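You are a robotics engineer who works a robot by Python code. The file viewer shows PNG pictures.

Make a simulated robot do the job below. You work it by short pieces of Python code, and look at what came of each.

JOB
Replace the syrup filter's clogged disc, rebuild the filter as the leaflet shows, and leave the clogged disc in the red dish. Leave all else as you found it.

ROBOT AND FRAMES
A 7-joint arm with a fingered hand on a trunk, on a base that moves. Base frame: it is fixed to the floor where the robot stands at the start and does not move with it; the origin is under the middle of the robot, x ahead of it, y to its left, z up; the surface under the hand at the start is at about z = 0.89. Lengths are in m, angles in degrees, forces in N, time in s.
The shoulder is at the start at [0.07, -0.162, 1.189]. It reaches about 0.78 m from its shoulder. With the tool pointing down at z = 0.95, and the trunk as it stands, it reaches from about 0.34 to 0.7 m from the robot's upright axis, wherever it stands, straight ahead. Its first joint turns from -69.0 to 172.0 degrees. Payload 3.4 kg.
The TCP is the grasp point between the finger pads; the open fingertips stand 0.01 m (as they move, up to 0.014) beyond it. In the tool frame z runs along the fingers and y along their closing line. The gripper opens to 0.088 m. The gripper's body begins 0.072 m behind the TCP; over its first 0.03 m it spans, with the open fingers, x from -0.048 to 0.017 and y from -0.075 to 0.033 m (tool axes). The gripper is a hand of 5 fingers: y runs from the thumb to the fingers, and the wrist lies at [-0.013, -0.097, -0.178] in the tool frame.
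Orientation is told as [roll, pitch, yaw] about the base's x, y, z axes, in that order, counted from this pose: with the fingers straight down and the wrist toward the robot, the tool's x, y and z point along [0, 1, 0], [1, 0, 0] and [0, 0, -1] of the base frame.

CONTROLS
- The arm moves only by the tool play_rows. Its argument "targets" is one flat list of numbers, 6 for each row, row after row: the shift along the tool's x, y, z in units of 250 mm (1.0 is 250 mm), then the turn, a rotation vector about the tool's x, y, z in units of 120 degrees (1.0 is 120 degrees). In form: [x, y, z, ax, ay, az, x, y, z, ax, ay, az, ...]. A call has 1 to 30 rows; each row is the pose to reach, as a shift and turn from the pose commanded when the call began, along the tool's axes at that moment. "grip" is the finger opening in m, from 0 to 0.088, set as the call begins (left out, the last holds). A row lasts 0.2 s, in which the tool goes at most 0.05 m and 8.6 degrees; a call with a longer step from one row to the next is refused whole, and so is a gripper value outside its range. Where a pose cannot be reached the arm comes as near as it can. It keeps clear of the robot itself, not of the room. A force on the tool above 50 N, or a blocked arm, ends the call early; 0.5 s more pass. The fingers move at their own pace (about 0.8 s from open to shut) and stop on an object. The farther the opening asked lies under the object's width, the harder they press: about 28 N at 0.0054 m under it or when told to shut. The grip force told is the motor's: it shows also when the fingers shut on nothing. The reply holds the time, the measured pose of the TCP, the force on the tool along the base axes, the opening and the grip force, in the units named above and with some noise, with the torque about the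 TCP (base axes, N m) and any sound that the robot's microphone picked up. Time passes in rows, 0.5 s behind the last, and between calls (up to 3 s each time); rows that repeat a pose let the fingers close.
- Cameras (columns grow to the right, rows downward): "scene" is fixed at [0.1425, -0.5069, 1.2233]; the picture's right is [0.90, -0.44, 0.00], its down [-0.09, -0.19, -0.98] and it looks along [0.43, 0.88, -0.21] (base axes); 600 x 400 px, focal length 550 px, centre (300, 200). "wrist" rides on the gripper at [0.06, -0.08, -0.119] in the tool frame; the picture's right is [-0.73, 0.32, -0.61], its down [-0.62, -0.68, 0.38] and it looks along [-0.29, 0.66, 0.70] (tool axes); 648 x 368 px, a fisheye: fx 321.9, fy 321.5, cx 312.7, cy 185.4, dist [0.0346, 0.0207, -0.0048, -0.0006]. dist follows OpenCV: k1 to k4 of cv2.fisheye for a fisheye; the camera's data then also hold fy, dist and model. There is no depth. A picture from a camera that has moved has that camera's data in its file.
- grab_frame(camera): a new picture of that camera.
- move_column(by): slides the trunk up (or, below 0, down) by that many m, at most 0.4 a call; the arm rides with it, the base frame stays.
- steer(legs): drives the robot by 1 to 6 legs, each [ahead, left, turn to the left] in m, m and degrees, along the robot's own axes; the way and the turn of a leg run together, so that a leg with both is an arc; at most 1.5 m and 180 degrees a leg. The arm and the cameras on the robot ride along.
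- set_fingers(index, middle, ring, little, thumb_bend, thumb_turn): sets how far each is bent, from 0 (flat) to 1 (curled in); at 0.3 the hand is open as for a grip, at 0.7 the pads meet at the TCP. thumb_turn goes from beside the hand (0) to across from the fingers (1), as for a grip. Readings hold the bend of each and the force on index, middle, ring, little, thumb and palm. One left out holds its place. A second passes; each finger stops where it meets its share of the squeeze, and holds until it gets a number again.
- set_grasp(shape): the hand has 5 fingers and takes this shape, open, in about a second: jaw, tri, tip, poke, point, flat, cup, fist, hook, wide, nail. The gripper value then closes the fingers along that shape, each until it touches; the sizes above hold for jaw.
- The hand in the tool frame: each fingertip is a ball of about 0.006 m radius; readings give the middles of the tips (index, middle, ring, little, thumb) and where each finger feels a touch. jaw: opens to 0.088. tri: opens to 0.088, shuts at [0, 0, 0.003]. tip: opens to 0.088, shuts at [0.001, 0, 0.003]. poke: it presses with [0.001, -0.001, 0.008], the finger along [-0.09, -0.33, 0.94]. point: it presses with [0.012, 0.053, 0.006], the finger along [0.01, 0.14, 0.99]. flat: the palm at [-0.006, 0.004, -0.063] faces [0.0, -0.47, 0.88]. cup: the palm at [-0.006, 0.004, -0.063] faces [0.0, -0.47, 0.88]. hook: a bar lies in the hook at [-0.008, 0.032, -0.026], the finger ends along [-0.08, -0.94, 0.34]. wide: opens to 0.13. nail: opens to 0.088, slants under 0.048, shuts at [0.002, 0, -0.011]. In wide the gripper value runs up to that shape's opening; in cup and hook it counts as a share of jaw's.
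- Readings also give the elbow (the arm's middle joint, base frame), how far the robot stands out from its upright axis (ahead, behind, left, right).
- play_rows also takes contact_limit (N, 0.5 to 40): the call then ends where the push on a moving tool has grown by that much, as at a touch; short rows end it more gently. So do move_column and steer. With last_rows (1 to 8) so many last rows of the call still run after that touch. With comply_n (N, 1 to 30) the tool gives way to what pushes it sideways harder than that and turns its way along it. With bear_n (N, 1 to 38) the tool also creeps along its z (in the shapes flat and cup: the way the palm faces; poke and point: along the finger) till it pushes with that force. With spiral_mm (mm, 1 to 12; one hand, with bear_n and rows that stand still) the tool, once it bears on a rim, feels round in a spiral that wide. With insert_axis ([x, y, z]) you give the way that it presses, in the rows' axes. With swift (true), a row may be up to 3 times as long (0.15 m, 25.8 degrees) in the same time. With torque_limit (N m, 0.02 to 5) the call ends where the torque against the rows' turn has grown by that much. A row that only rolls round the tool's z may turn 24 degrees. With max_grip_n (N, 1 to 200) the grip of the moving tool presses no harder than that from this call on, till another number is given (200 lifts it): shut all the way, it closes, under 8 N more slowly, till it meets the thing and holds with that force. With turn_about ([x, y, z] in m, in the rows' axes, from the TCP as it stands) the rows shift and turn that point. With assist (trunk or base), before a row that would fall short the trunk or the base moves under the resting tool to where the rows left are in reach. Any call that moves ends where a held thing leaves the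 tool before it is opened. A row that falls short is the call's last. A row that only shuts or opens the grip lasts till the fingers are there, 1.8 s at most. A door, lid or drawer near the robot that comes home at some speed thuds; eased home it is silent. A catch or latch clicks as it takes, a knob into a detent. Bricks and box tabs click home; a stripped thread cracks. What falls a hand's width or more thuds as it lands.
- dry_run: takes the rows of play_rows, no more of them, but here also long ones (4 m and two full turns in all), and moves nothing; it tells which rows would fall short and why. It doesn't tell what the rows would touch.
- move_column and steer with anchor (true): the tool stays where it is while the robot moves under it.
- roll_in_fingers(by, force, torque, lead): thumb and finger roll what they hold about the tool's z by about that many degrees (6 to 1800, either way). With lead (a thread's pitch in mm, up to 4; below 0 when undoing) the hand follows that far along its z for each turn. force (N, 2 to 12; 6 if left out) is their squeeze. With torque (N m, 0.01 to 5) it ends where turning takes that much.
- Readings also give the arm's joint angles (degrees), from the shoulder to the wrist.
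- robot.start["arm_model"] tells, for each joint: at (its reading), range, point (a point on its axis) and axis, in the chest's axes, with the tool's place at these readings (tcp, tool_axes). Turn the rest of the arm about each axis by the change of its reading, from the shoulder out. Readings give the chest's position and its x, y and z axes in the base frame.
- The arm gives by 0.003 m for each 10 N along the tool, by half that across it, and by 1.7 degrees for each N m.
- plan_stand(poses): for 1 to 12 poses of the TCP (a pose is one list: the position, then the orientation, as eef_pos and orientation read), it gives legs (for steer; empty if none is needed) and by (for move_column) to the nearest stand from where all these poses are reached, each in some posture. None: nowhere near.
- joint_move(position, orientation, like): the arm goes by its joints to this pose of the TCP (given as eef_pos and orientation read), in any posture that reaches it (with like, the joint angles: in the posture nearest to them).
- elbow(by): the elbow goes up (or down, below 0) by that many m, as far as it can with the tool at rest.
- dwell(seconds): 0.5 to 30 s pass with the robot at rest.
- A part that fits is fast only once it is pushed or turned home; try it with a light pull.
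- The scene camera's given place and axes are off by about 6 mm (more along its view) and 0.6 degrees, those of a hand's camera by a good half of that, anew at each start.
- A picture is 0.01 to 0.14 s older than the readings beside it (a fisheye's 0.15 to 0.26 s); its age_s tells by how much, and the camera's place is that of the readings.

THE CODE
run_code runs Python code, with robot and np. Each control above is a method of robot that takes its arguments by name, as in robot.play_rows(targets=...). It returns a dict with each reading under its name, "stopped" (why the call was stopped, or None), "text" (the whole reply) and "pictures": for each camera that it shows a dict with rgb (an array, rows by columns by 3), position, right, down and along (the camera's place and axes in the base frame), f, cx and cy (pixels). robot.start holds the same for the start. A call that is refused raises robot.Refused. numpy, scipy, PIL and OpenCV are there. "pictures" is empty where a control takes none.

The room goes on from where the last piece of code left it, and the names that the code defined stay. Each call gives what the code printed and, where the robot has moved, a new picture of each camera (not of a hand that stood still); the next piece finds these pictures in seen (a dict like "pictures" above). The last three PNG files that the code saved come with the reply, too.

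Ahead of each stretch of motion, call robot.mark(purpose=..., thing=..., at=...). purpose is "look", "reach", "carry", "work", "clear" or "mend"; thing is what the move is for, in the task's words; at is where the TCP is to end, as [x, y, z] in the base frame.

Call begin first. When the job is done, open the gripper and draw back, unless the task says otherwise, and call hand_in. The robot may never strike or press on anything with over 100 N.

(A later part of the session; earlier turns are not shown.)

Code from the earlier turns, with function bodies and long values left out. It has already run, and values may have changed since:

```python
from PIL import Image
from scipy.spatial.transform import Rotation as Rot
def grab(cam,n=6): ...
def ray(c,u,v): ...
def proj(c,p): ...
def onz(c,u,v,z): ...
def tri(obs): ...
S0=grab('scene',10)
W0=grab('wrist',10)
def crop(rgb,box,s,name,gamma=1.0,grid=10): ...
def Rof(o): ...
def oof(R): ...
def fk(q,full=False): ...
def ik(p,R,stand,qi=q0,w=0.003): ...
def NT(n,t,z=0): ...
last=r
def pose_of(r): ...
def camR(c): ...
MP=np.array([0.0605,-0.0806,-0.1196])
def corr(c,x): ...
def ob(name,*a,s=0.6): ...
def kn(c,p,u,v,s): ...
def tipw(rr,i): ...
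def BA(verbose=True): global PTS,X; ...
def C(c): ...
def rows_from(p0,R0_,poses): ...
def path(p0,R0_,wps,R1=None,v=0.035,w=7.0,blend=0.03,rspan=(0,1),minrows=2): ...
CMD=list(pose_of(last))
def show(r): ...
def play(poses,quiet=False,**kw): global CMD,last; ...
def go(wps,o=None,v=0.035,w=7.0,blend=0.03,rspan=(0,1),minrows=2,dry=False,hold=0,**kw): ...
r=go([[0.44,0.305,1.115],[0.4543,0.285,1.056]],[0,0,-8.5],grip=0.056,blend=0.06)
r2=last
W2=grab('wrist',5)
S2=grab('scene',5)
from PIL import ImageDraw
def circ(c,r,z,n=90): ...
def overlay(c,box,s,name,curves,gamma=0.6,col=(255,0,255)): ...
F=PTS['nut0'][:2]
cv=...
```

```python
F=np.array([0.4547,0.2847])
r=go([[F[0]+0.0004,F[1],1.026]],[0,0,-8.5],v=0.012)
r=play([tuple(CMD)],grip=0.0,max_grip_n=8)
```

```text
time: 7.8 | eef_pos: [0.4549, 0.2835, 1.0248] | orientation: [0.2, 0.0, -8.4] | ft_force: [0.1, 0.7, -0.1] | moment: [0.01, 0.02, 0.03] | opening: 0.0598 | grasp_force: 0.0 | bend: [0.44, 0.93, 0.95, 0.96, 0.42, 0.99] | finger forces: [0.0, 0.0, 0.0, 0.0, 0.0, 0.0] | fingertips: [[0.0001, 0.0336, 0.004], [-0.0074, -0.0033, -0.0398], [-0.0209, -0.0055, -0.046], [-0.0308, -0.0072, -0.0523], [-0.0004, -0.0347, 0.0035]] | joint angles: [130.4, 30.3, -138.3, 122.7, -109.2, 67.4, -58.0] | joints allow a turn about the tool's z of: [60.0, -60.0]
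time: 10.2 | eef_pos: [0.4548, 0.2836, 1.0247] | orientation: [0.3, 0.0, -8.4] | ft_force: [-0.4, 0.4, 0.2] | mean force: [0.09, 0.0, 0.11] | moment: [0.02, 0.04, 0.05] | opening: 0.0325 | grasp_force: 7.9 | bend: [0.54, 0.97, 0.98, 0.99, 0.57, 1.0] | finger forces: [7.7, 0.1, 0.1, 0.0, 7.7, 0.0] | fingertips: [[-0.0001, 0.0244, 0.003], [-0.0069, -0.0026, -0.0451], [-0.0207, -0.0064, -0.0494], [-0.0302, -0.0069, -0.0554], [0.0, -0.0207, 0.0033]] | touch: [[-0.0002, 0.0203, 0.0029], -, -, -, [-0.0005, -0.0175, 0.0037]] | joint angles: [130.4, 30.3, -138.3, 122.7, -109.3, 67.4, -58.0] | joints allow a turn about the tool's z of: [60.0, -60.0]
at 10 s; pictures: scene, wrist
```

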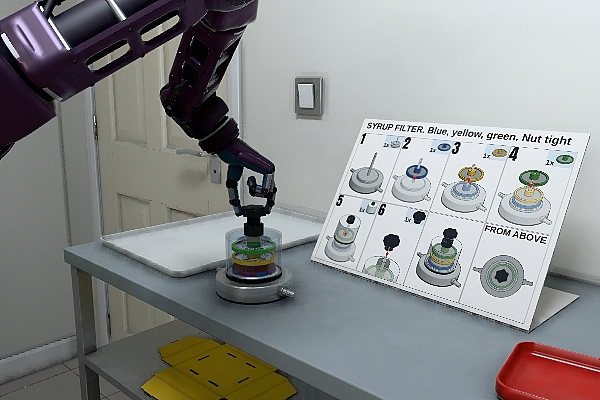

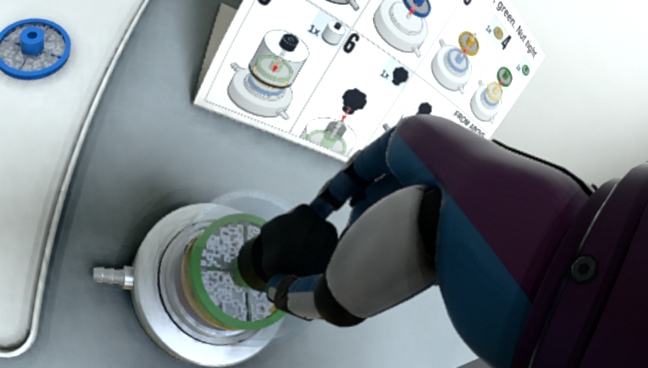

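```python
CMD=[np.array([0.45485,0.28355,1.02475]),Rof([0.25,0,-8.4])]
F=np.array([0.4561,0.2836])
robot.mark(purpose="work",thing="syrup filter's nut (undo it)",at=[F[0],F[1],1.025])
pN=np.array([F[0],F[1],1.025])
r=play([(pN,Rof([0,0,-8.4]))]*2,grip=0.0,max_grip_n=20)
for a in (4,8,13,20):
    r=play([(pN,Rof([0,0,-8.4+a]))],quiet=True)
    print(a,r['stopped'],r['orientation'],r['moment'],r['ft_force'],r['finger forces'],r['fingertips'][0],r['fingertips'][4],r['opening'])
    if abs(r['moment'][2])>0.8: break
```

```text
time: 10.9 | eef_pos: [0.4553, 0.284, 1.0256] | orientation: [-0.2, 0.3, -8.4] | ft_force: [-2.3, 0.0, 0.0] | moment: [-0.01, -0.01, -0.03] | opening: 0.0282 | grasp_force: 20.1 | bend: [0.55, 1.0, 1.0, 1.0, 0.57, 1.0] | finger forces: [17.2, 0.0, 0.0, 0.1, 19.4, 0.0] | fingertips: [[0.0006, 0.0223, 0.0034], [-0.0064, -0.002, -0.0485], [-0.0211, -0.0052, -0.054], [-0.031, -0.0046, -0.0585], [0.0, -0.0207, 0.0033]] | touch: [[0.0, 0.0188, 0.0035], -, -, -, [0.0002, -0.0171, 0.003]] | joint angles: [130.3, 30.1, -138.3, 122.1, -108.6, 67.4, -58.9] | joints allow a turn about the tool's z of: [60.0, -60.0]
4 None [-0.4, 0.3, -4.6] [0.0, 0.01, -0.04] [-2.1, -1.1, 0.1] [17.1, 0.0, 0.1, 0.0, 19.4, 0.1] [0.0006, 0.0223, 0.0034] [0.0007, -0.021, 0.0027] 0.0283
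8 None [-0.3, 0.2, -0.4] [-0.01, 0.0, -0.02] [0.0, -1.1, -0.2] [18.0, 0.0, 0.1, 0.1, 19.0, 0.0] [0.0006, 0.0223, 0.0034] [0.0007, -0.021, 0.0027] 0.0283
13 None [0.0, 0.1, 4.5] [-0.01, 0.04, -0.05] [-2.7, -3.7, -0.3] [17.1, 0.1, 0.0, 0.0, 19.8, 0.1] [0.0006, 0.0223, 0.0034] [0.0007, -0.021, 0.0027] 0.0282
20 None [0.0, 0.0, 11.3] [-0.02, 0.02, -0.03] [-1.7, -1.8, 0.5] [17.3, 0.0, 0.0, 0.1, 19.7, 0.0] [0.0006, 0.0223, 0.0034] [0.0007, -0.021, 0.0027] 0.0279
at 14 s; pictures: scene, wrist
```

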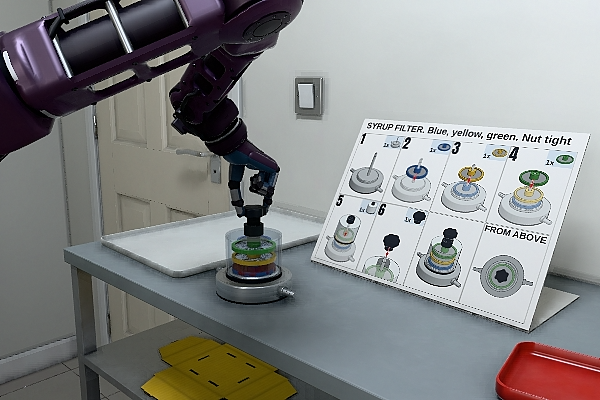

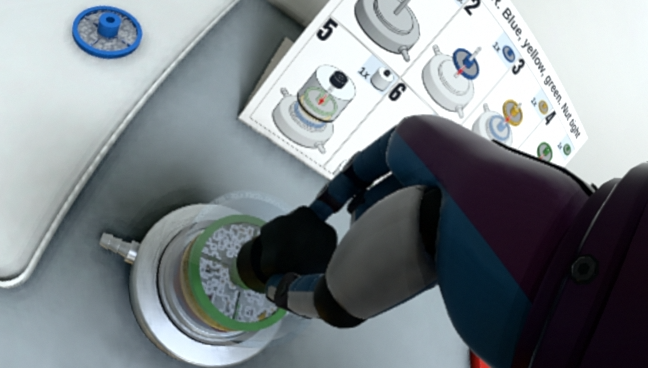

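```python
W3=grab('wrist',4);S3=grab('scene',4);r3=last
r=robot.roll_in_fingers(by=-360,force=6,lead=-1.5);last=r;show(r)
W4=grab('wrist',4);S4=grab('scene',4)
a=crop(S3['rgb'],(220,180,290,250),8,None,0.5);b=crop(S4['rgb'],(220,180,290,250),8,None,0.5)
def side(ims,name):
    im=Image.new('RGB',(sum(i.width for i in ims),max(i.height for i in ims)));x=0
    for i in ims: im.paste(i,(x,0));x+=i.width
    im.save(name)
side([a,b],'a.png')
side([crop(W['rgb'],(220,180,360,330),4,None,0.45) for W in (W3,W4)],'b.png')
```

```text
time: 75.9 | eef_pos: [0.4572, 0.2849, 1.0301] | orientation: [-0.6, 0.6, 11.6] | ft_force: [0.4, 1.1, 0.1] | mean force: [0.12, -0.07, 0.18] | moment: [-0.02, 0.01, -0.01] | opening: 0.0421 | grasp_force: 0.0 | bend: [0.5, 0.93, 0.95, 0.97, 0.51, 1.0] | finger forces: [0.0, 0.0, 0.0, 0.1, 0.1, 0.0] | fingertips: [[0.0002, 0.0269, 0.0039], [-0.0066, -0.0024, -0.0404], [-0.0211, -0.0064, -0.0464], [-0.0293, -0.007, -0.0534], [0.0002, -0.0275, 0.0034]] | joint angles: [123.7, 43.2, -128.1, 124.4, -116.6, 66.3, -82.4] | fingers rolled: -360.0 | strokes: 7
at 76 s; pictures: scene, wrist, a.png, b.png
```

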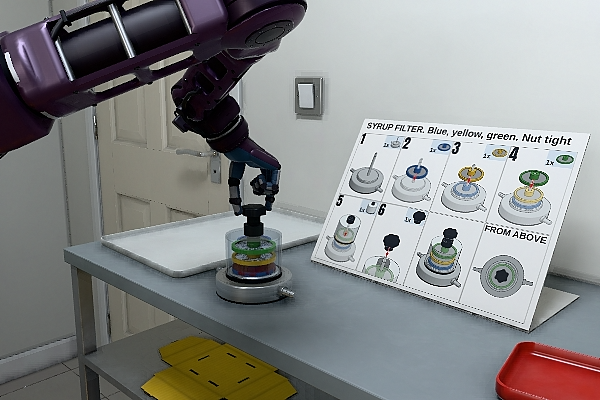

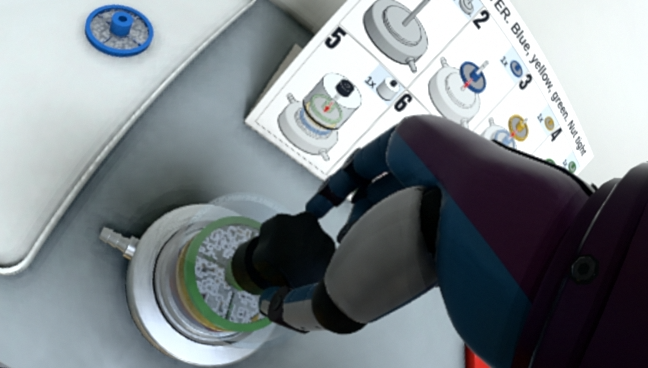

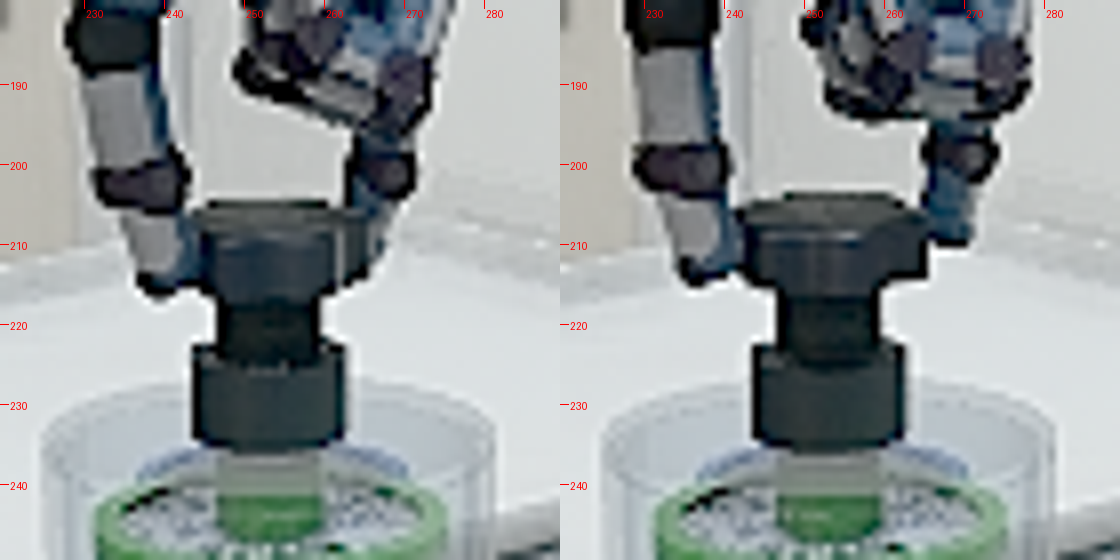

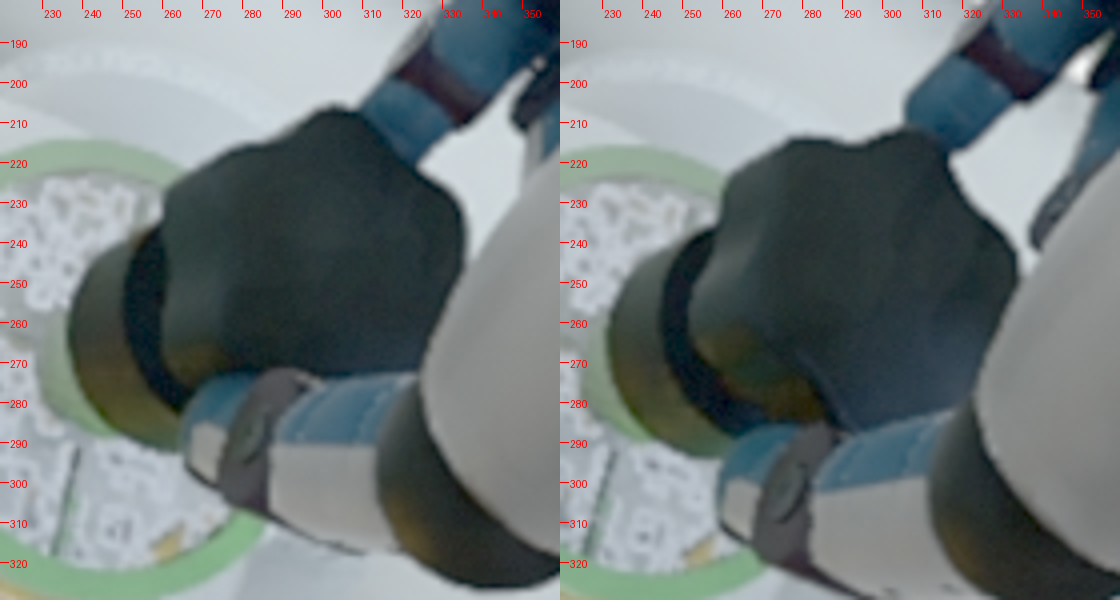

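```python
def tcp_from_cam(c):
    Rc=camR(c);R=Rc@MR.T;U,_,Vt=np.linalg.svd(R);R=U@Vt
    return np.array(c['position'])-R@MP,R
Ms=[];Ps=[]
for c,rr in ((W0,robot.start),(W2,r2),(W3,r3),(W4,last)):
    p,R=pose_of(rr);Ms.append(R.T@camR(c));Ps.append(R.T@(c['position']-p));print(Ps[-1].round(4))
U,_,Vt=np.linalg.svd(np.mean(Ms,0));MR=U@Vt;MP=np.mean(Ps,0)
for c in (W3,W4):
    p,R=tcp_from_cam(c);print(p.round(4),oof(R).round(2))
pl=[onz(C(W4),u,v,1.0305) for u,v in [(307,211),(333,246),(280,214),(277,270)]]
for p in pl: print(np.degrees(np.arctan2(p[1]-0.2843,p[0]-0.4548)).round(1),np.linalg.norm(p[:2]-[0.4548,0.2843]).round(4))
CMD=list(tcp_from_cam(W4))
pN=np.array([0.4555,0.2838,1.027])
for a0,a1 in ((-45,75),(-60,90)):
    ps=[(pN,Rof([0,0,a])) for a in list(np.linspace(11,a0,5))+list(np.linspace(a0,a1,9))[1:]]
    print(robot.dry_run(targets=rows_from(*CMD,ps))['text'][:500])
st=(-0.0449,0.2371,22.5,1.1897);q=np.array(last['joint angles'])
for a in range(-60,91,15):
    q,e,er=ik(pN,Rof([0,0,a]),st,q);print(a,q.round(),round(e*1000,1),round(er,1))
```

```text
[ 0.061  -0.0812 -0.1203]
[ 0.0607 -0.0804 -0.1196]
[ 0.0604 -0.08   -0.1196]
[ 0.0576 -0.0802 -0.1185]
[0.4555 0.2839 1.0259] [-0.04  0.09 11.26]
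[0.4581 0.2828 1.0292] [-0.58  0.51 11.65]
22.9 0.0206
-39.4 0.0216
71.8 0.0178
173.0 0.0155
would fall short: row 13 (row 13: joint 7 at its end (1 is at the shoulder); short by 0.002 m and 5.0 degrees; another posture of the arm reaches the last pose; with assist the robot looks for a place from which the rows are in reach)
fingertips at the last pose, as now bent (base frame): [[0.461, 0.311, 1.023], [0.46, 0.281, 1.067], [0.473, 0.274, 1.074], [0.481, 0.271, 1.08], [0.446, 0.258, 1.024]]
would fall short: row 13 (row 13: joint 7 at its end (1 is at the shoulder); short by 0.002 m and 20.0 degrees; another posture of the arm reaches the last pose; with assist the robot looks for a place from which the rows are in reach)
fingertips at the last pose, as now bent (base frame): [[0.454, 0.312, 1.023], [0.461, 0.282, 1.067], [0.475, 0.279, 1.074], [0.484, 0.278, 1.08], [0.453, 0.257, 1.024]]
-60 [ 131.   10. -147.  103.  -72.   75.  -32.] 0.0 0.0
-45 [ 132.   14. -145.  110.  -83.   72.  -37.] 0.0 0.0
-30 [ 132.   20. -143.  116.  -94.   70.  -44.] 0.0 0.0
-15 [ 131.   28. -139.  121. -105.   69.  -54.] 0.0 0.0
0 [ 127.   38. -133.  124. -114.   69.  -68.] 0.0 0.0
15 [ 120.   47. -123.  126. -119.   67.  -87.] 0.0 0.0
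30 [ 111.   55. -113.  125. -119.   63. -109.] 0.0 0.0
45 [ 105.   59. -105.  122. -112.   57. -131.] 0.0 0.0
60 [ 100.   61. -100.  118. -100.   52. -156.] 0.0 0.0
75 [ 110.   59. -113.  116.  -90.   44. -172.] 7.2 4.1
90 [ 133.   47. -147.  121.  -92.   20. -172.] 23.2 13.7
at 76 s; pictures: scene, wrist
```

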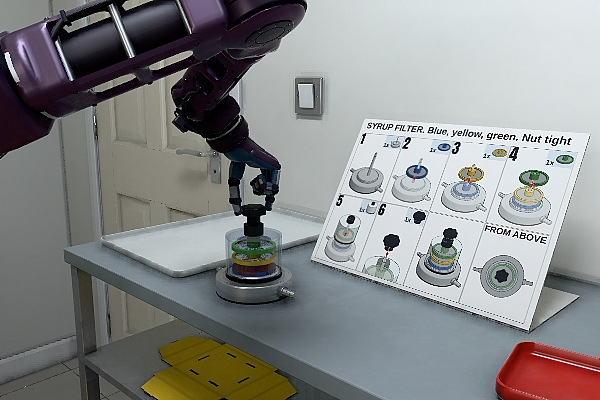

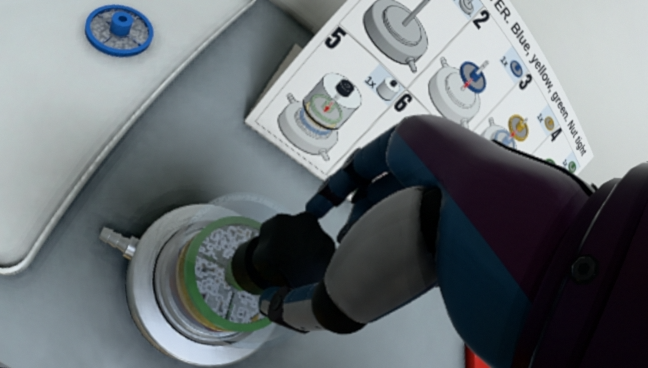

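```python
CMD=[np.array([0.4577,0.2838,1.0296]),Rof([-0.6,0.55,11.6])]
LOG=[]
def meas(n=1):
    c=robot.grab_frame(camera='wrist')['pictures']['wrist'];return tcp_from_cam(c)
def brief(tag,r):
    p,R=meas()
    print(tag,r['stopped'],'t',r['time'],'cmd',CMD[0].round(4),'eef',r['eef_pos'],'cam',p.round(4),oof(R).round(1),'F',r.get('mean force',r['ft_force']),'M',r['moment'],'op',r['opening'],r['grasp_force'],'tips',r['fingertips'][0],r['fingertips'][4])
pN=np.array([0.4556,0.2836,1.027])
r=play([tuple(CMD)]+path(*CMD,[pN],Rof([0,0,-8]),w=8),quiet=True,grip=0.05);brief('centre',r)
r=play([tuple(CMD)],quiet=True,grip=0,max_grip_n=10);brief('shut',r)
def roll_rows(a0,a1,p,step=17):
    n=int(np.ceil(abs(a1-a0)/step));t=np.arange(1,n+1)/n;s=0.6*t+0.4*t*t*(3-2*t)
    return [(p.copy(),CMD[1]@Rot.from_euler('z',-(a1-a0)*k,degrees=True).as_matrix()) for k in s]
ps=roll_rows(-8,62,CMD[0]);ps+=[(CMD[0]+[0,0,0.002],ps[-1][1])]*2
r=play(ps,quiet=True);brief('turn',r)
```

```text
centre None t 77.7 cmd [0.4556 0.2836 1.027 ] eef [0.4552, 0.2843, 1.0267] cam [0.4552 0.2844 1.0265] [ 0.2 -0.1 -7.9] F [0.3, 0.5, -0.5] M [0.02, 0.02, -0.01] op 0.052 0.0 tips [-0.0001, 0.0315, 0.0044] [-0.0002, -0.0314, 0.0031]
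shut None t 79.4 cmd [0.4556 0.2836 1.027 ] eef [0.4557, 0.2847, 1.0264] cam [0.4557 0.2849 1.0263] [ 0.1 -0.1 -7.8] F [0.57, 0.19, -0.1] M [-0.02, -0.03, 0.03] op 0.0305 10.7 tips [-0.0005, 0.023, 0.0032] [0.0, -0.0224, 0.0026]
turn None t 81.0 cmd [0.4556 0.2836 1.029 ] eef [0.4554, 0.2833, 1.0278] cam [0.4551 0.2844 1.0274] [ 0.3  0.1 62.1] F [2.3, -1.0, -3.7] M [0.03, -0.01, -0.05] op 0.0297 10.3 tips [-0.0013, 0.0217, 0.0048] [0.0, -0.0224, 0.0026]
at 81 s; pictures: scene, wrist
```

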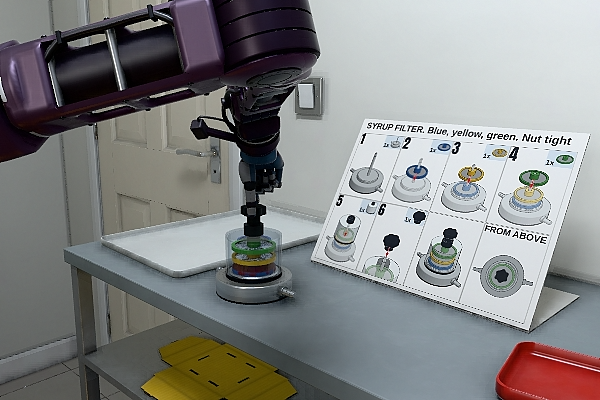

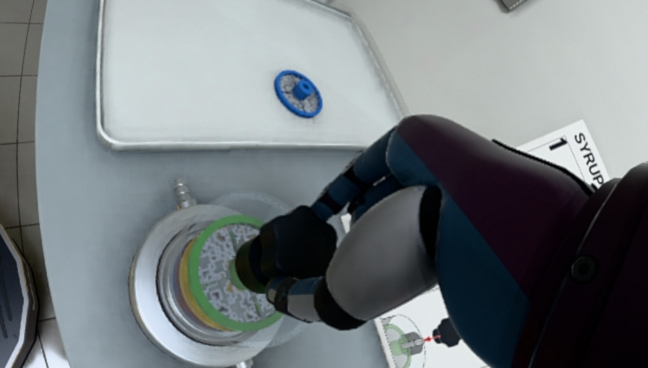

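```python
W5=grab('wrist',3);r5=last
turned=430
def undo_stroke(z):
    global turned
    p=np.array([0.4559,0.2834,z])
    r=play([(p,CMD[1])]*2+roll_rows(62,-58,p,step=20),quiet=True,grip=0.05)
    r=play([tuple(CMD)],quiet=True,grip=0,max_grip_n=10);brief('shut',r)
    ps=roll_rows(-58,62,CMD[0]);ps+=[(CMD[0]+[0,0,0.0022],ps[-1][1])]*3
    r=play(ps,quiet=True);turned+=120;brief(f'turn {turned}',r)
    return r
zN=1.0273
for i in range(3):
    r=undo_stroke(zN);zN+=0.0005
    if r['stopped'] or r['mean force'][2]>-1.3: break
S5=grab('scene',4);W6=grab('wrist',3)
side([crop(S['rgb'],(220,180,290,250),8,None,0.5) for S in (S0,S5)],'a.png')
```

```text
shut None t 84.9 cmd [0.4559 0.2834 1.0273] eef [0.4556, 0.2834, 1.0263] cam [0.4557 0.2828 1.0282] [ -0.2  -0.1 -57.7] F [0.4, -0.53, -0.12] M [0.0, 0.01, -0.01] op 0.0313 10.3 tips [-0.0005, 0.0214, 0.0028] [-0.0001, -0.0225, 0.0015]
turn 550 None t 87.2 cmd [0.4559 0.2834 1.0295] eef [0.4561, 0.2832, 1.0288] cam [0.4563 0.2838 1.0271] [ 0.  -0.1 62.1] F [3.12, -1.32, -1.88] M [0.03, -0.03, -0.04] op 0.0288 10.1 tips [-0.0001, 0.022, 0.0039] [-0.0007, -0.0221, 0.0012]
shut None t 90.7 cmd [0.4559 0.2834 1.0278] eef [0.4555, 0.2828, 1.0274] cam [0.4554 0.2821 1.028 ] [  0.2   0.2 -57.8] F [0.1, -0.21, -0.05] M [-0.04, 0.03, 0.01] op 0.0338 9.6 tips [-0.0001, 0.0225, 0.0029] [-0.0001, -0.022, 0.0033]
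turn 670 None t 93.0 cmd [0.4559 0.2834 1.03  ] eef [0.4569, 0.2827, 1.0291] cam [0.4553 0.2834 1.0296] [-0.  -0.2 62.3] F [2.02, -1.48, -1.8] M [0.04, 0.01, -0.06] op 0.0315 10.0 tips [-0.0009, 0.0224, 0.003] [-0.0012, -0.0217, 0.0017]
shut None t 96.5 cmd [0.4559 0.2834 1.0283] eef [0.4563, 0.2826, 1.0271] cam [0.4543 0.283  1.0271] [  0.2   0.1 -58.1] F [0.28, -0.39, 0.07] M [0.02, 0.03, -0.02] op 0.0338 9.7 tips [0.0007, 0.0221, 0.0027] [-0.0001, -0.0235, 0.0021]
turn 790 None t 98.8 cmd [0.4559 0.2834 1.0305] eef [0.4554, 0.2834, 1.029] cam [0.4565 0.285  1.029 ] [-0.2 -0.2 62.2] F [2.49, -1.49, -1.65] M [0.02, -0.01, -0.03] op 0.0316 10.1 tips [0.0007, 0.0221, 0.0027] [-0.0007, -0.0223, 0.002]
at 99 s; pictures: scene, wrist, a.png
```

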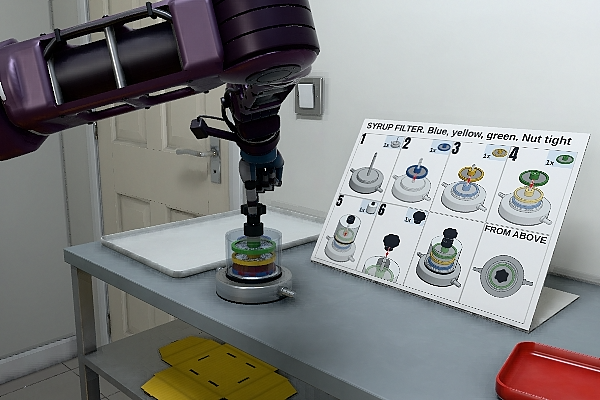

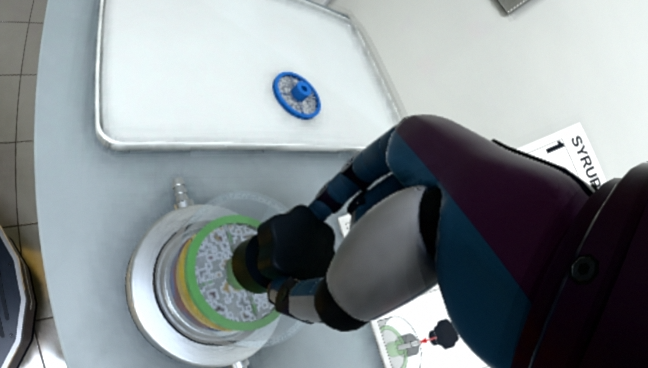

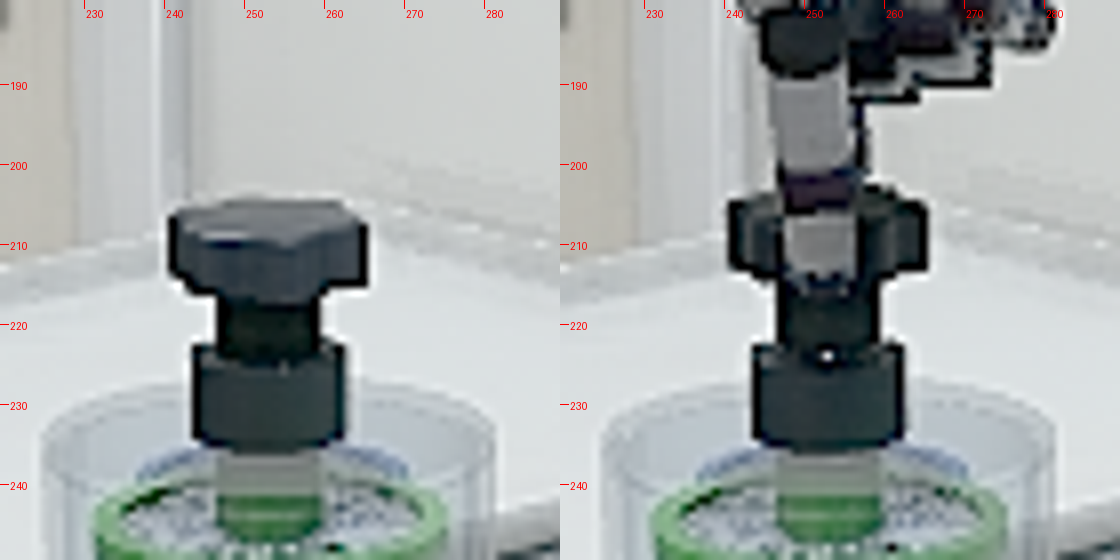

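```python
r=play([(CMD[0]+[0.0007,-0.0004,0.002],CMD[1])]*4,quiet=True);brief('pull',r)
S6=grab('scene',4);W7=grab('wrist',3)
side([crop(S['rgb'],(220,180,290,250),8,None,0.5) for S in (S5,S6)],'a.png')
side([crop(W['rgb'],(220,180,360,330),4,None,0.45) for W in (W5,W6,W7)],'b.png')
```

```text
pull None t 99.7 cmd [0.4566 0.283  1.0325] eef [0.4571, 0.282, 1.0297] cam [0.4583 0.2828 1.0296] [ 0.  -0.1 62.2] F [2.08, -0.91, -5.03] M [0.03, -0.02, -0.03] op 0.0312 10.6 tips [0.0007, 0.0221, 0.0027] [-0.0003, -0.0222, 0.0016]
at 100 s; pictures: scene, wrist, a.png, b.png
```

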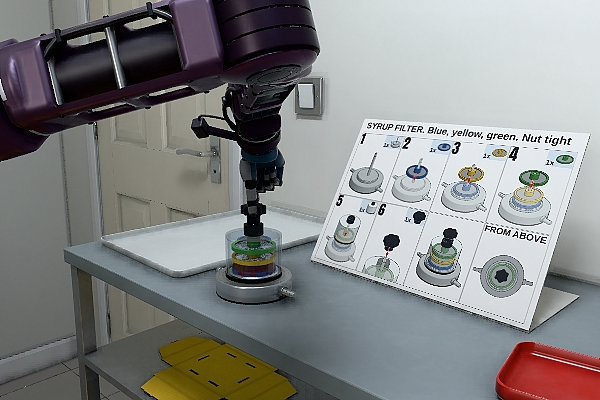

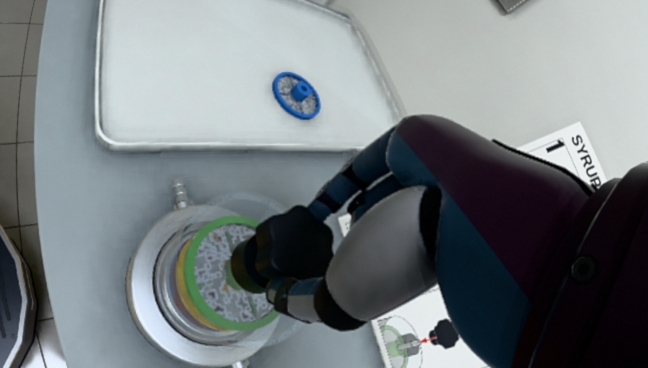

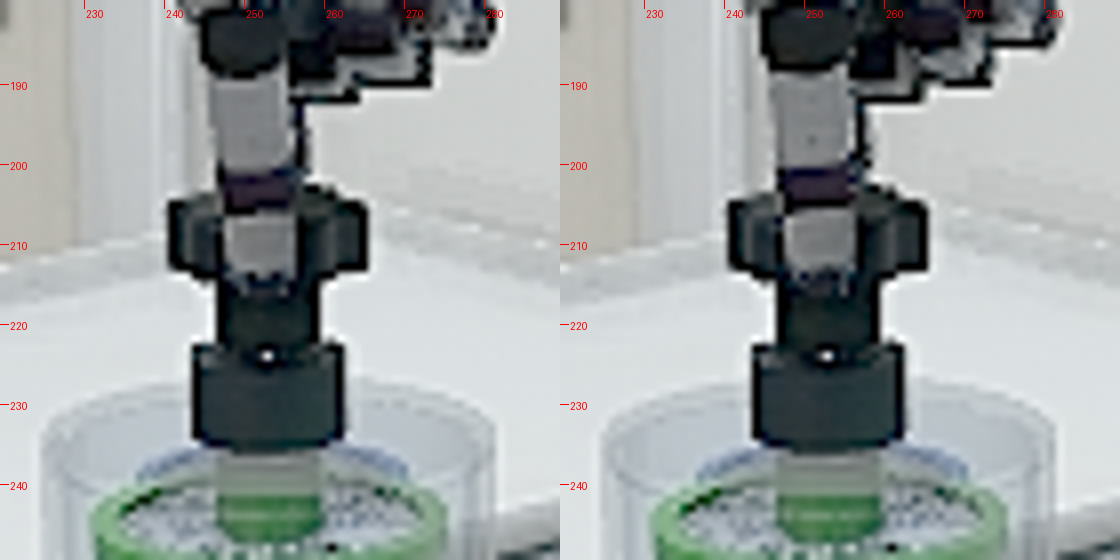

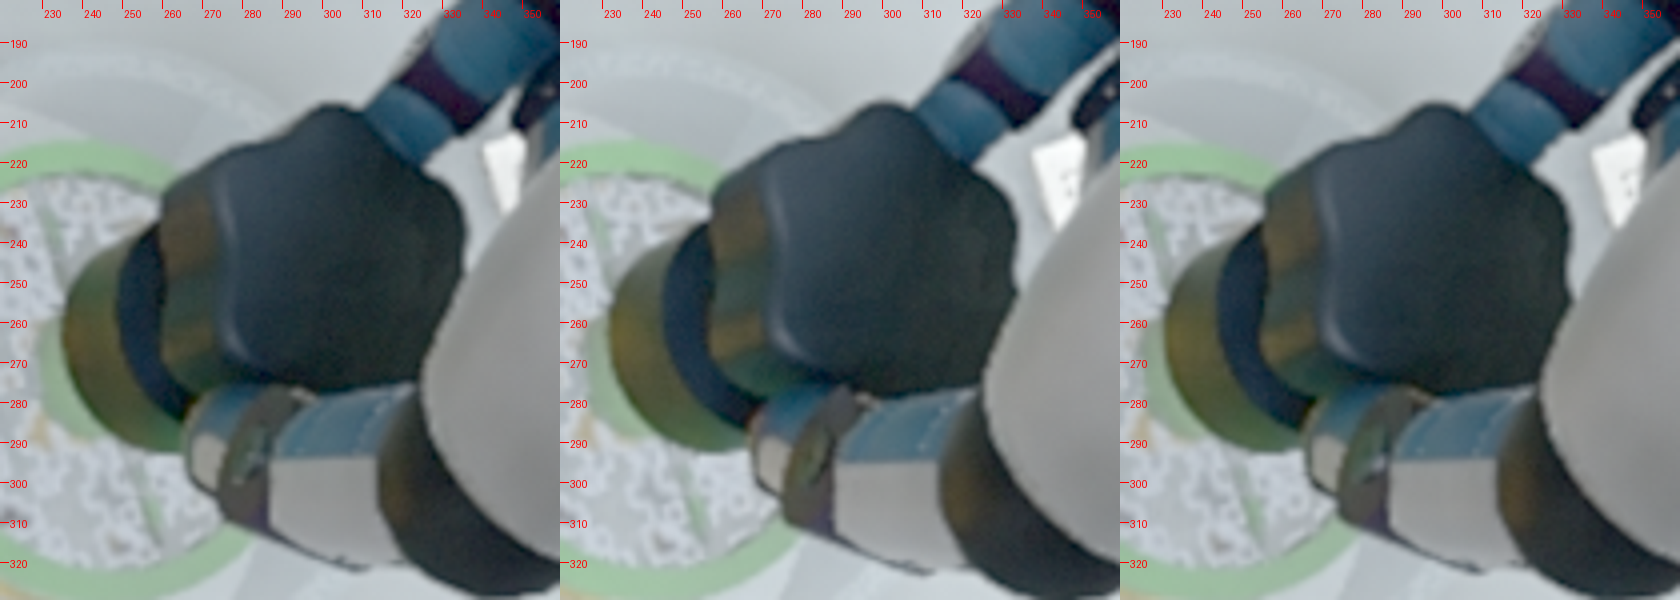

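```python
def undo_stroke(z):
    global turned
    p=np.array([0.4560,0.2834,z])
    r=play([(p,CMD[1])]*2+roll_rows(62,-58,p,step=20),quiet=True,grip=0.05)
    r=play([tuple(CMD)],quiet=True,grip=0,max_grip_n=10);brief('shut',r)
    ps=roll_rows(-58,62,CMD[0]);ps+=[(CMD[0]+[0,0,0.003],ps[-1][1])]*3
    r=play(ps,quiet=True);turned+=120;brief(f'turn {turned}',r)
    return r
for i in range(4):
    r=undo_stroke(zN);zN+=0.00045
    if r['stopped'] or r['mean force'][2]>-1.6: break
S7=grab('scene',4);W8=grab('wrist',3)
side([crop(S['rgb'],(220,180,290,250),8,None,0.5) for S in (S5,S7)],'a.png')
```

```text
shut None t 103.2 cmd [0.456  0.2834 1.0288] eef [0.4562, 0.2833, 1.0291] cam [0.4552 0.2826 1.0291] [  0.2   0.  -57.6] F [0.04, -0.14, 0.12] M [-0.06, 0.0, 0.0] op 0.0323 9.7 tips [-0.0001, 0.0211, 0.0022] [-0.0004, -0.0233, 0.0013]
turn 910 None t 105.5 cmd [0.456  0.2834 1.0318] eef [0.4562, 0.2833, 1.0292] cam [0.4561 0.2841 1.0303] [-0.2 -0.1 62. ] F [2.29, -1.11, -3.11] M [-0.03, 0.02, -0.01] op 0.0308 10.2 tips [-0.0006, 0.0215, 0.003] [-0.0013, -0.0229, 0.0033]
shut None t 109.3 cmd [0.456  0.2834 1.0292] eef [0.455, 0.2854, 1.0288] cam [0.4558 0.2838 1.0294] [  0.2   0.  -57.8] F [0.17, -0.44, 0.05] M [0.03, -0.05, -0.03] op 0.0317 5.6 tips [-0.0014, 0.0223, 0.004] [0.0, -0.0227, 0.0023]
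turn 1030 None t 111.6 cmd [0.456  0.2834 1.0322] eef [0.456, 0.2837, 1.0291] cam [0.457  0.2845 1.0297] [-0.2 -0.1 62.2] F [2.09, 1.0, -3.24] M [0.01, 0.02, 0.06] op 0.0298 10.4 tips [-0.0014, 0.0223, 0.004] [-0.0004, -0.022, 0.0019]
shut None t 115.5 cmd [0.456  0.2834 1.0297] eef [0.4557, 0.2837, 1.0288] cam [0.454  0.2825 1.0293] [  0.1   0.1 -58. ] F [0.14, -0.08, -0.01] M [0.0, -0.02, 0.03] op 0.0309 9.4 tips [-0.0003, 0.0226, 0.0042] [0.0003, -0.0225, 0.0016]
turn 1150 None t 117.8 cmd [0.456  0.2834 1.0327] eef [0.4567, 0.284, 1.0301] cam [0.457  0.2835 1.0292] [ 0.1  0.1 62.2] F [2.16, -0.9, -3.14] M [-0.02, 0.02, -0.04] op 0.0305 9.5 tips [0.0003, 0.0222, 0.0031] [0.0003, -0.0225, 0.0016]
shut None t 121.7 cmd [0.456  0.2834 1.0302] eef [0.4551, 0.2833, 1.0299] cam [0.4551 0.282  1.0292] [  0.    0.2 -57.8] F [0.16, -0.42, -0.09] M [-0.01, 0.01, -0.02] op 0.0317 10.0 tips [-0.0003, 0.021, 0.004] [0.0002, -0.0226, 0.0018]
turn 1270 None t 124.0 cmd [0.456  0.2834 1.0332] eef [0.4566, 0.2835, 1.0316] cam [0.4572 0.2842 1.0314] [-0.1 -0.  62. ] F [2.17, -0.25, -3.66] M [-0.03, -0.03, -0.07] op 0.0307 10.0 tips [-0.0006, 0.0224, 0.0032] [-0.0002, -0.0226, 0.002]
at 124 s; pictures: scene, wrist, a.png
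```

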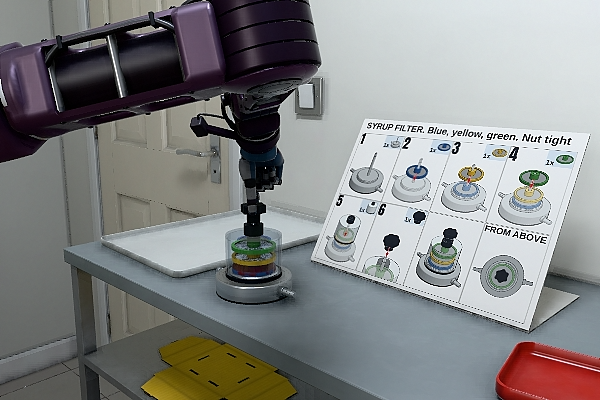

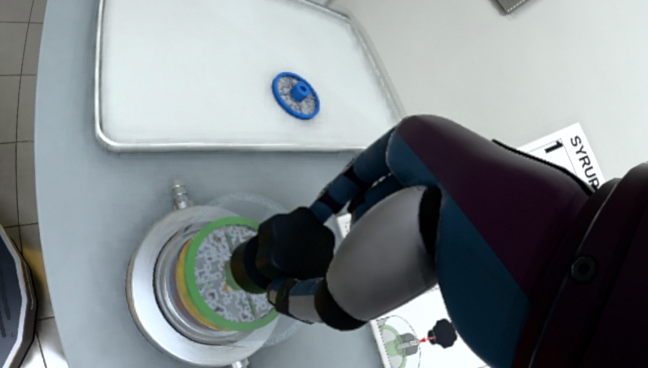

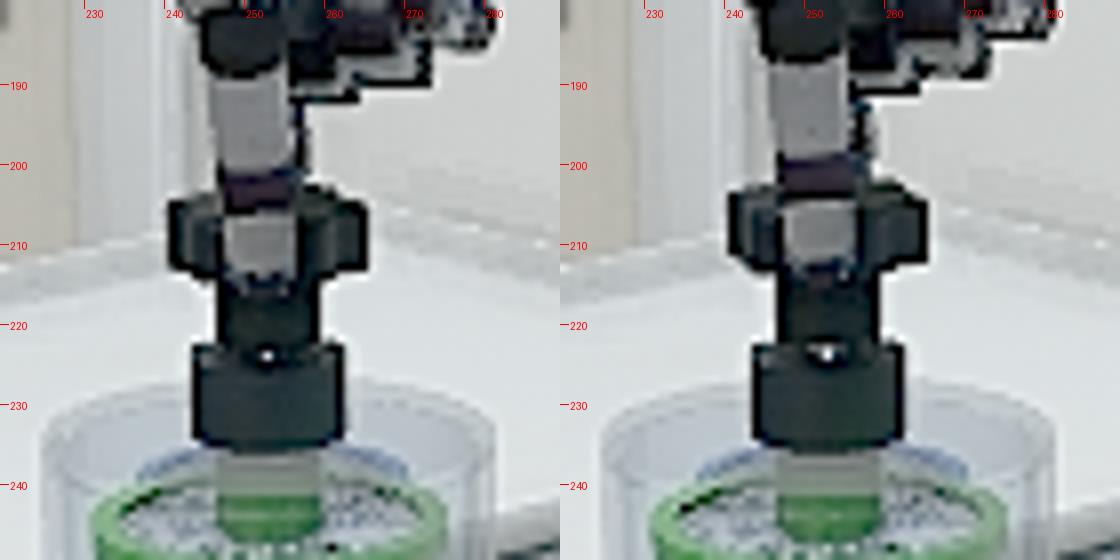

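```python
zN=1.0304
for i in range(5):
    r=undo_stroke(zN);zN+=0.00042
    if r['stopped'] or r['mean force'][2]>-1.6: break
S8=grab('scene',4);W9=grab('wrist',3)
side([crop(S['rgb'],(220,180,290,250),8,None,0.5) for S in (S7,S8)],'a.png')
```

```text
shut None t 128.1 cmd [0.456  0.2834 1.0304] eef [0.4561, 0.2828, 1.0308] cam [0.4552 0.2827 1.0291] [ -0.2  -0.1 -57.8] F [0.69, -0.69, 0.03] M [-0.02, -0.02, 0.0] op 0.0307 10.3 tips [-0.0009, 0.0218, 0.0031] [0.0001, -0.0234, 0.002]
turn 1390 None t 130.4 cmd [0.456  0.2834 1.0334] eef [0.4564, 0.2837, 1.031] cam [0.4558 0.2856 1.0315] [ 0.1 -0.  62.2] F [2.75, -0.66, -2.98] M [-0.02, 0.01, -0.01] op 0.0291 10.3 tips [-0.0008, 0.0209, 0.0037] [0.0002, -0.0213, 0.0024]
shut None t 134.3 cmd [0.456  0.2834 1.0308] eef [0.454, 0.2836, 1.0295] cam [0.4539 0.282  1.0296] [  0.    0.1 -58.1] F [0.06, -0.3, 0.01] M [-0.03, 0.02, -0.02] op 0.0318 9.5 tips [0.0, 0.0219, 0.0031] [-0.0005, -0.0218, 0.0022]
turn 1510 None t 136.6 cmd [0.456  0.2834 1.0338] eef [0.4552, 0.2834, 1.0337] cam [0.455  0.2848 1.0335] [-0.1 -0.  62. ] F [0.16, 0.1, -0.31] M [0.04, -0.01, -0.01] op 0.032 9.9 tips [0.0, 0.0219, 0.0031] [-0.0005, -0.0218, 0.0022]
at 137 s; pictures: scene, wrist, a.png
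```

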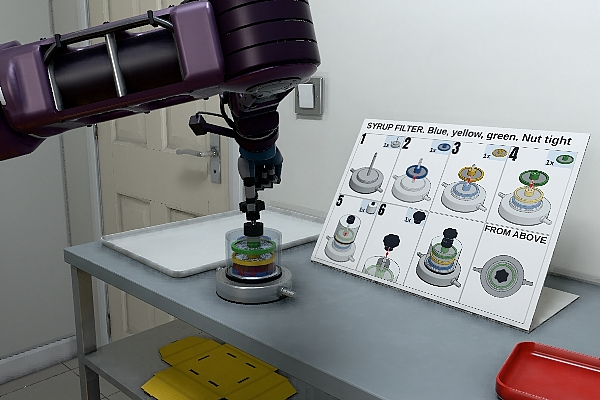

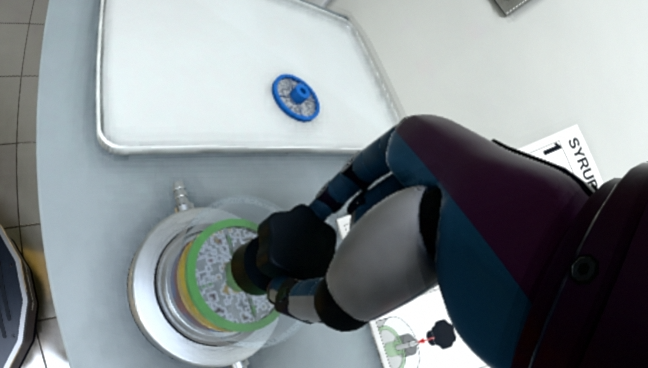

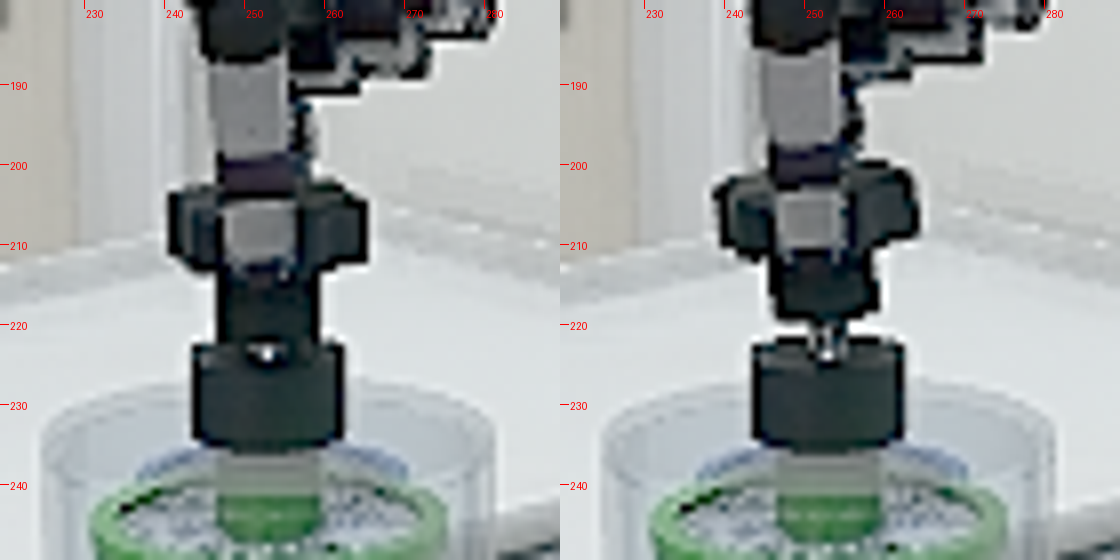

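```python
P_nut=NT(0.635,0.415)
robot.mark(purpose="carry",thing="nut, to the tray",at=[P_nut[0],P_nut[1],0.917])
c=CMD[0].copy()
wp=[[c[0],c[1],1.075],[P_nut[0],P_nut[1]-0.01,1.02],[P_nut[0],P_nut[1],0.928]]
go(wp,[0,0,45],dry=True,blend=[0.025,0.06],rspan=(0.15,0.85))
r=go(wp,[0,0,45],blend=[0.025,0.06],rspan=(0.15,0.85),v=0.04)
S9=grab('scene',5);W10=grab('wrist',4);r10=last
crop(S9['rgb'],(150,170,300,260),7,'a.png',0.6)
```

```text
16 every row is in reach
fingertips at the last pose, as now bent (base frame): [[0.468, 0.624, 0.925], [0.456, 0.602, 0.977], [0.465, 0.59, 0.983], [0.471, 0.583, 0.987], [0.437, 0.592, 0.925]]
time: 139.9 | eef_pos: [0.4528, 0.6095, 0.9263] | orientation: [-0.1, -0.1, 45.3] | ft_force: [0.2, -0.1, -0.3] | moment: [0.01, 0.02, -0.02] | opening: 0.0312 | grasp_force: 9.6 | bend: [0.55, 1.0, 1.0, 1.0, 0.56, 1.0] | finger forces: [9.1, 0.0, 0.0, 0.0, 9.2, 0.0] | fingertips: [[0.0, 0.0219, 0.0031], [-0.0065, -0.0021, -0.0494], [-0.0211, -0.0044, -0.056], [-0.0303, -0.0039, -0.0593], [0.0016, -0.0225, 0.0021]] | touch: [[-0.0002, 0.0191, 0.0031], -, -, -, [0.0013, -0.018, 0.0025]] | joint angles: [86.2, -4.9, -104.2, 57.4, -115.8, 50.2, -126.3] | joints allow a turn about the tool's z of: [40.0, -20.0]
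at 140 s; pictures: scene, wrist, a.png
```

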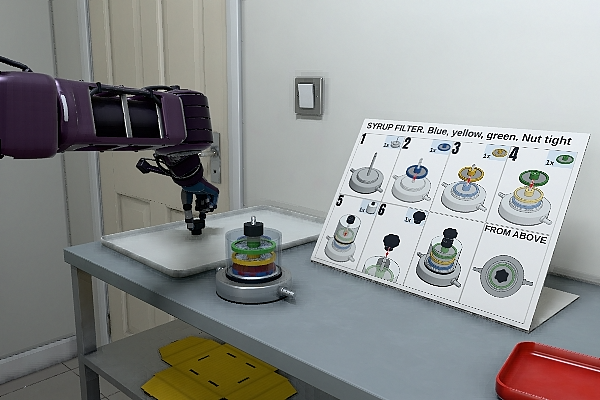

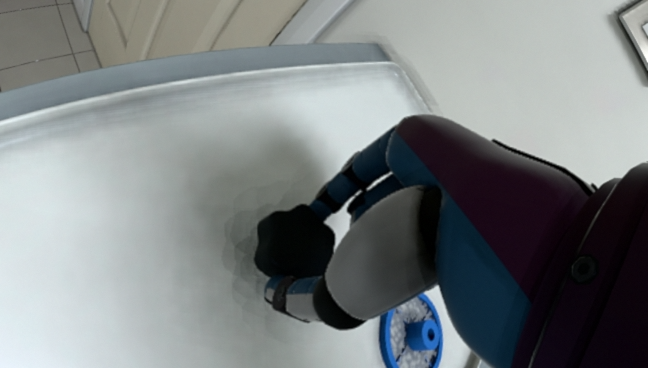

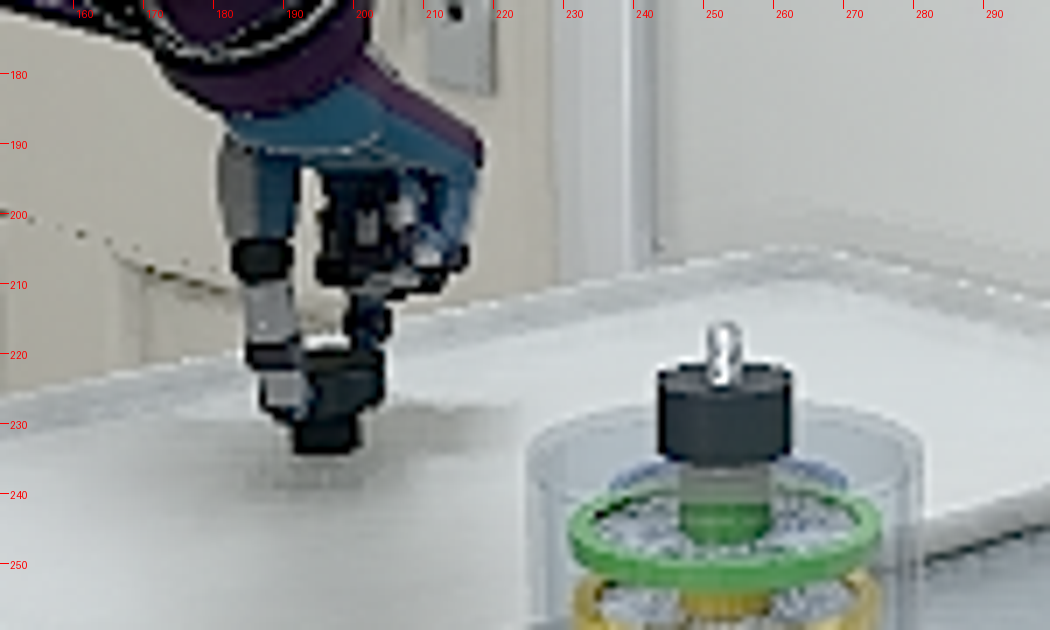

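```python
r=go([[CMD[0][0],CMD[0][1],0.914]],v=0.004,contact_limit=2.0)
W11=grab('wrist',4);r11=last
side([crop(W['rgb'],(220,180,360,330),4,None,0.45) for W in (W10,W11)],'b.png')
```

```text
time: 141.6 | eef_pos: [0.4537, 0.6068, 0.9176] | orientation: [-0.1, -0.1, 45.3] | ft_force: [0.3, -0.4, 0.4] | moment: [0.03, 0.0, -0.01] | opening: 0.0311 | grasp_force: 9.5 | bend: [0.55, 1.0, 1.0, 1.0, 0.56, 1.0] | finger forces: [9.6, 0.1, 0.0, 0.0, 9.3, 0.0] | fingertips: [[0.0, 0.0219, 0.0031], [-0.0065, -0.0021, -0.0494], [-0.0211, -0.0044, -0.056], [-0.0303, -0.0039, -0.0593], [0.0012, -0.0218, 0.0031]] | touch: [[0.0003, 0.0185, 0.0032], -, -, -, [-0.0002, -0.0176, 0.0037]] | joint angles: [81.8, -4.7, -98.0, 56.5, -121.6, 52.9, -128.6] | joints allow a turn about the tool's z of: [40.0, -20.0] | stopped in row 5: the force on the tool changed by as much as was asked; the commanded pose now lies on the row's line, as far along as the tool got
at 142 s; pictures: scene, wrist, b.png
```

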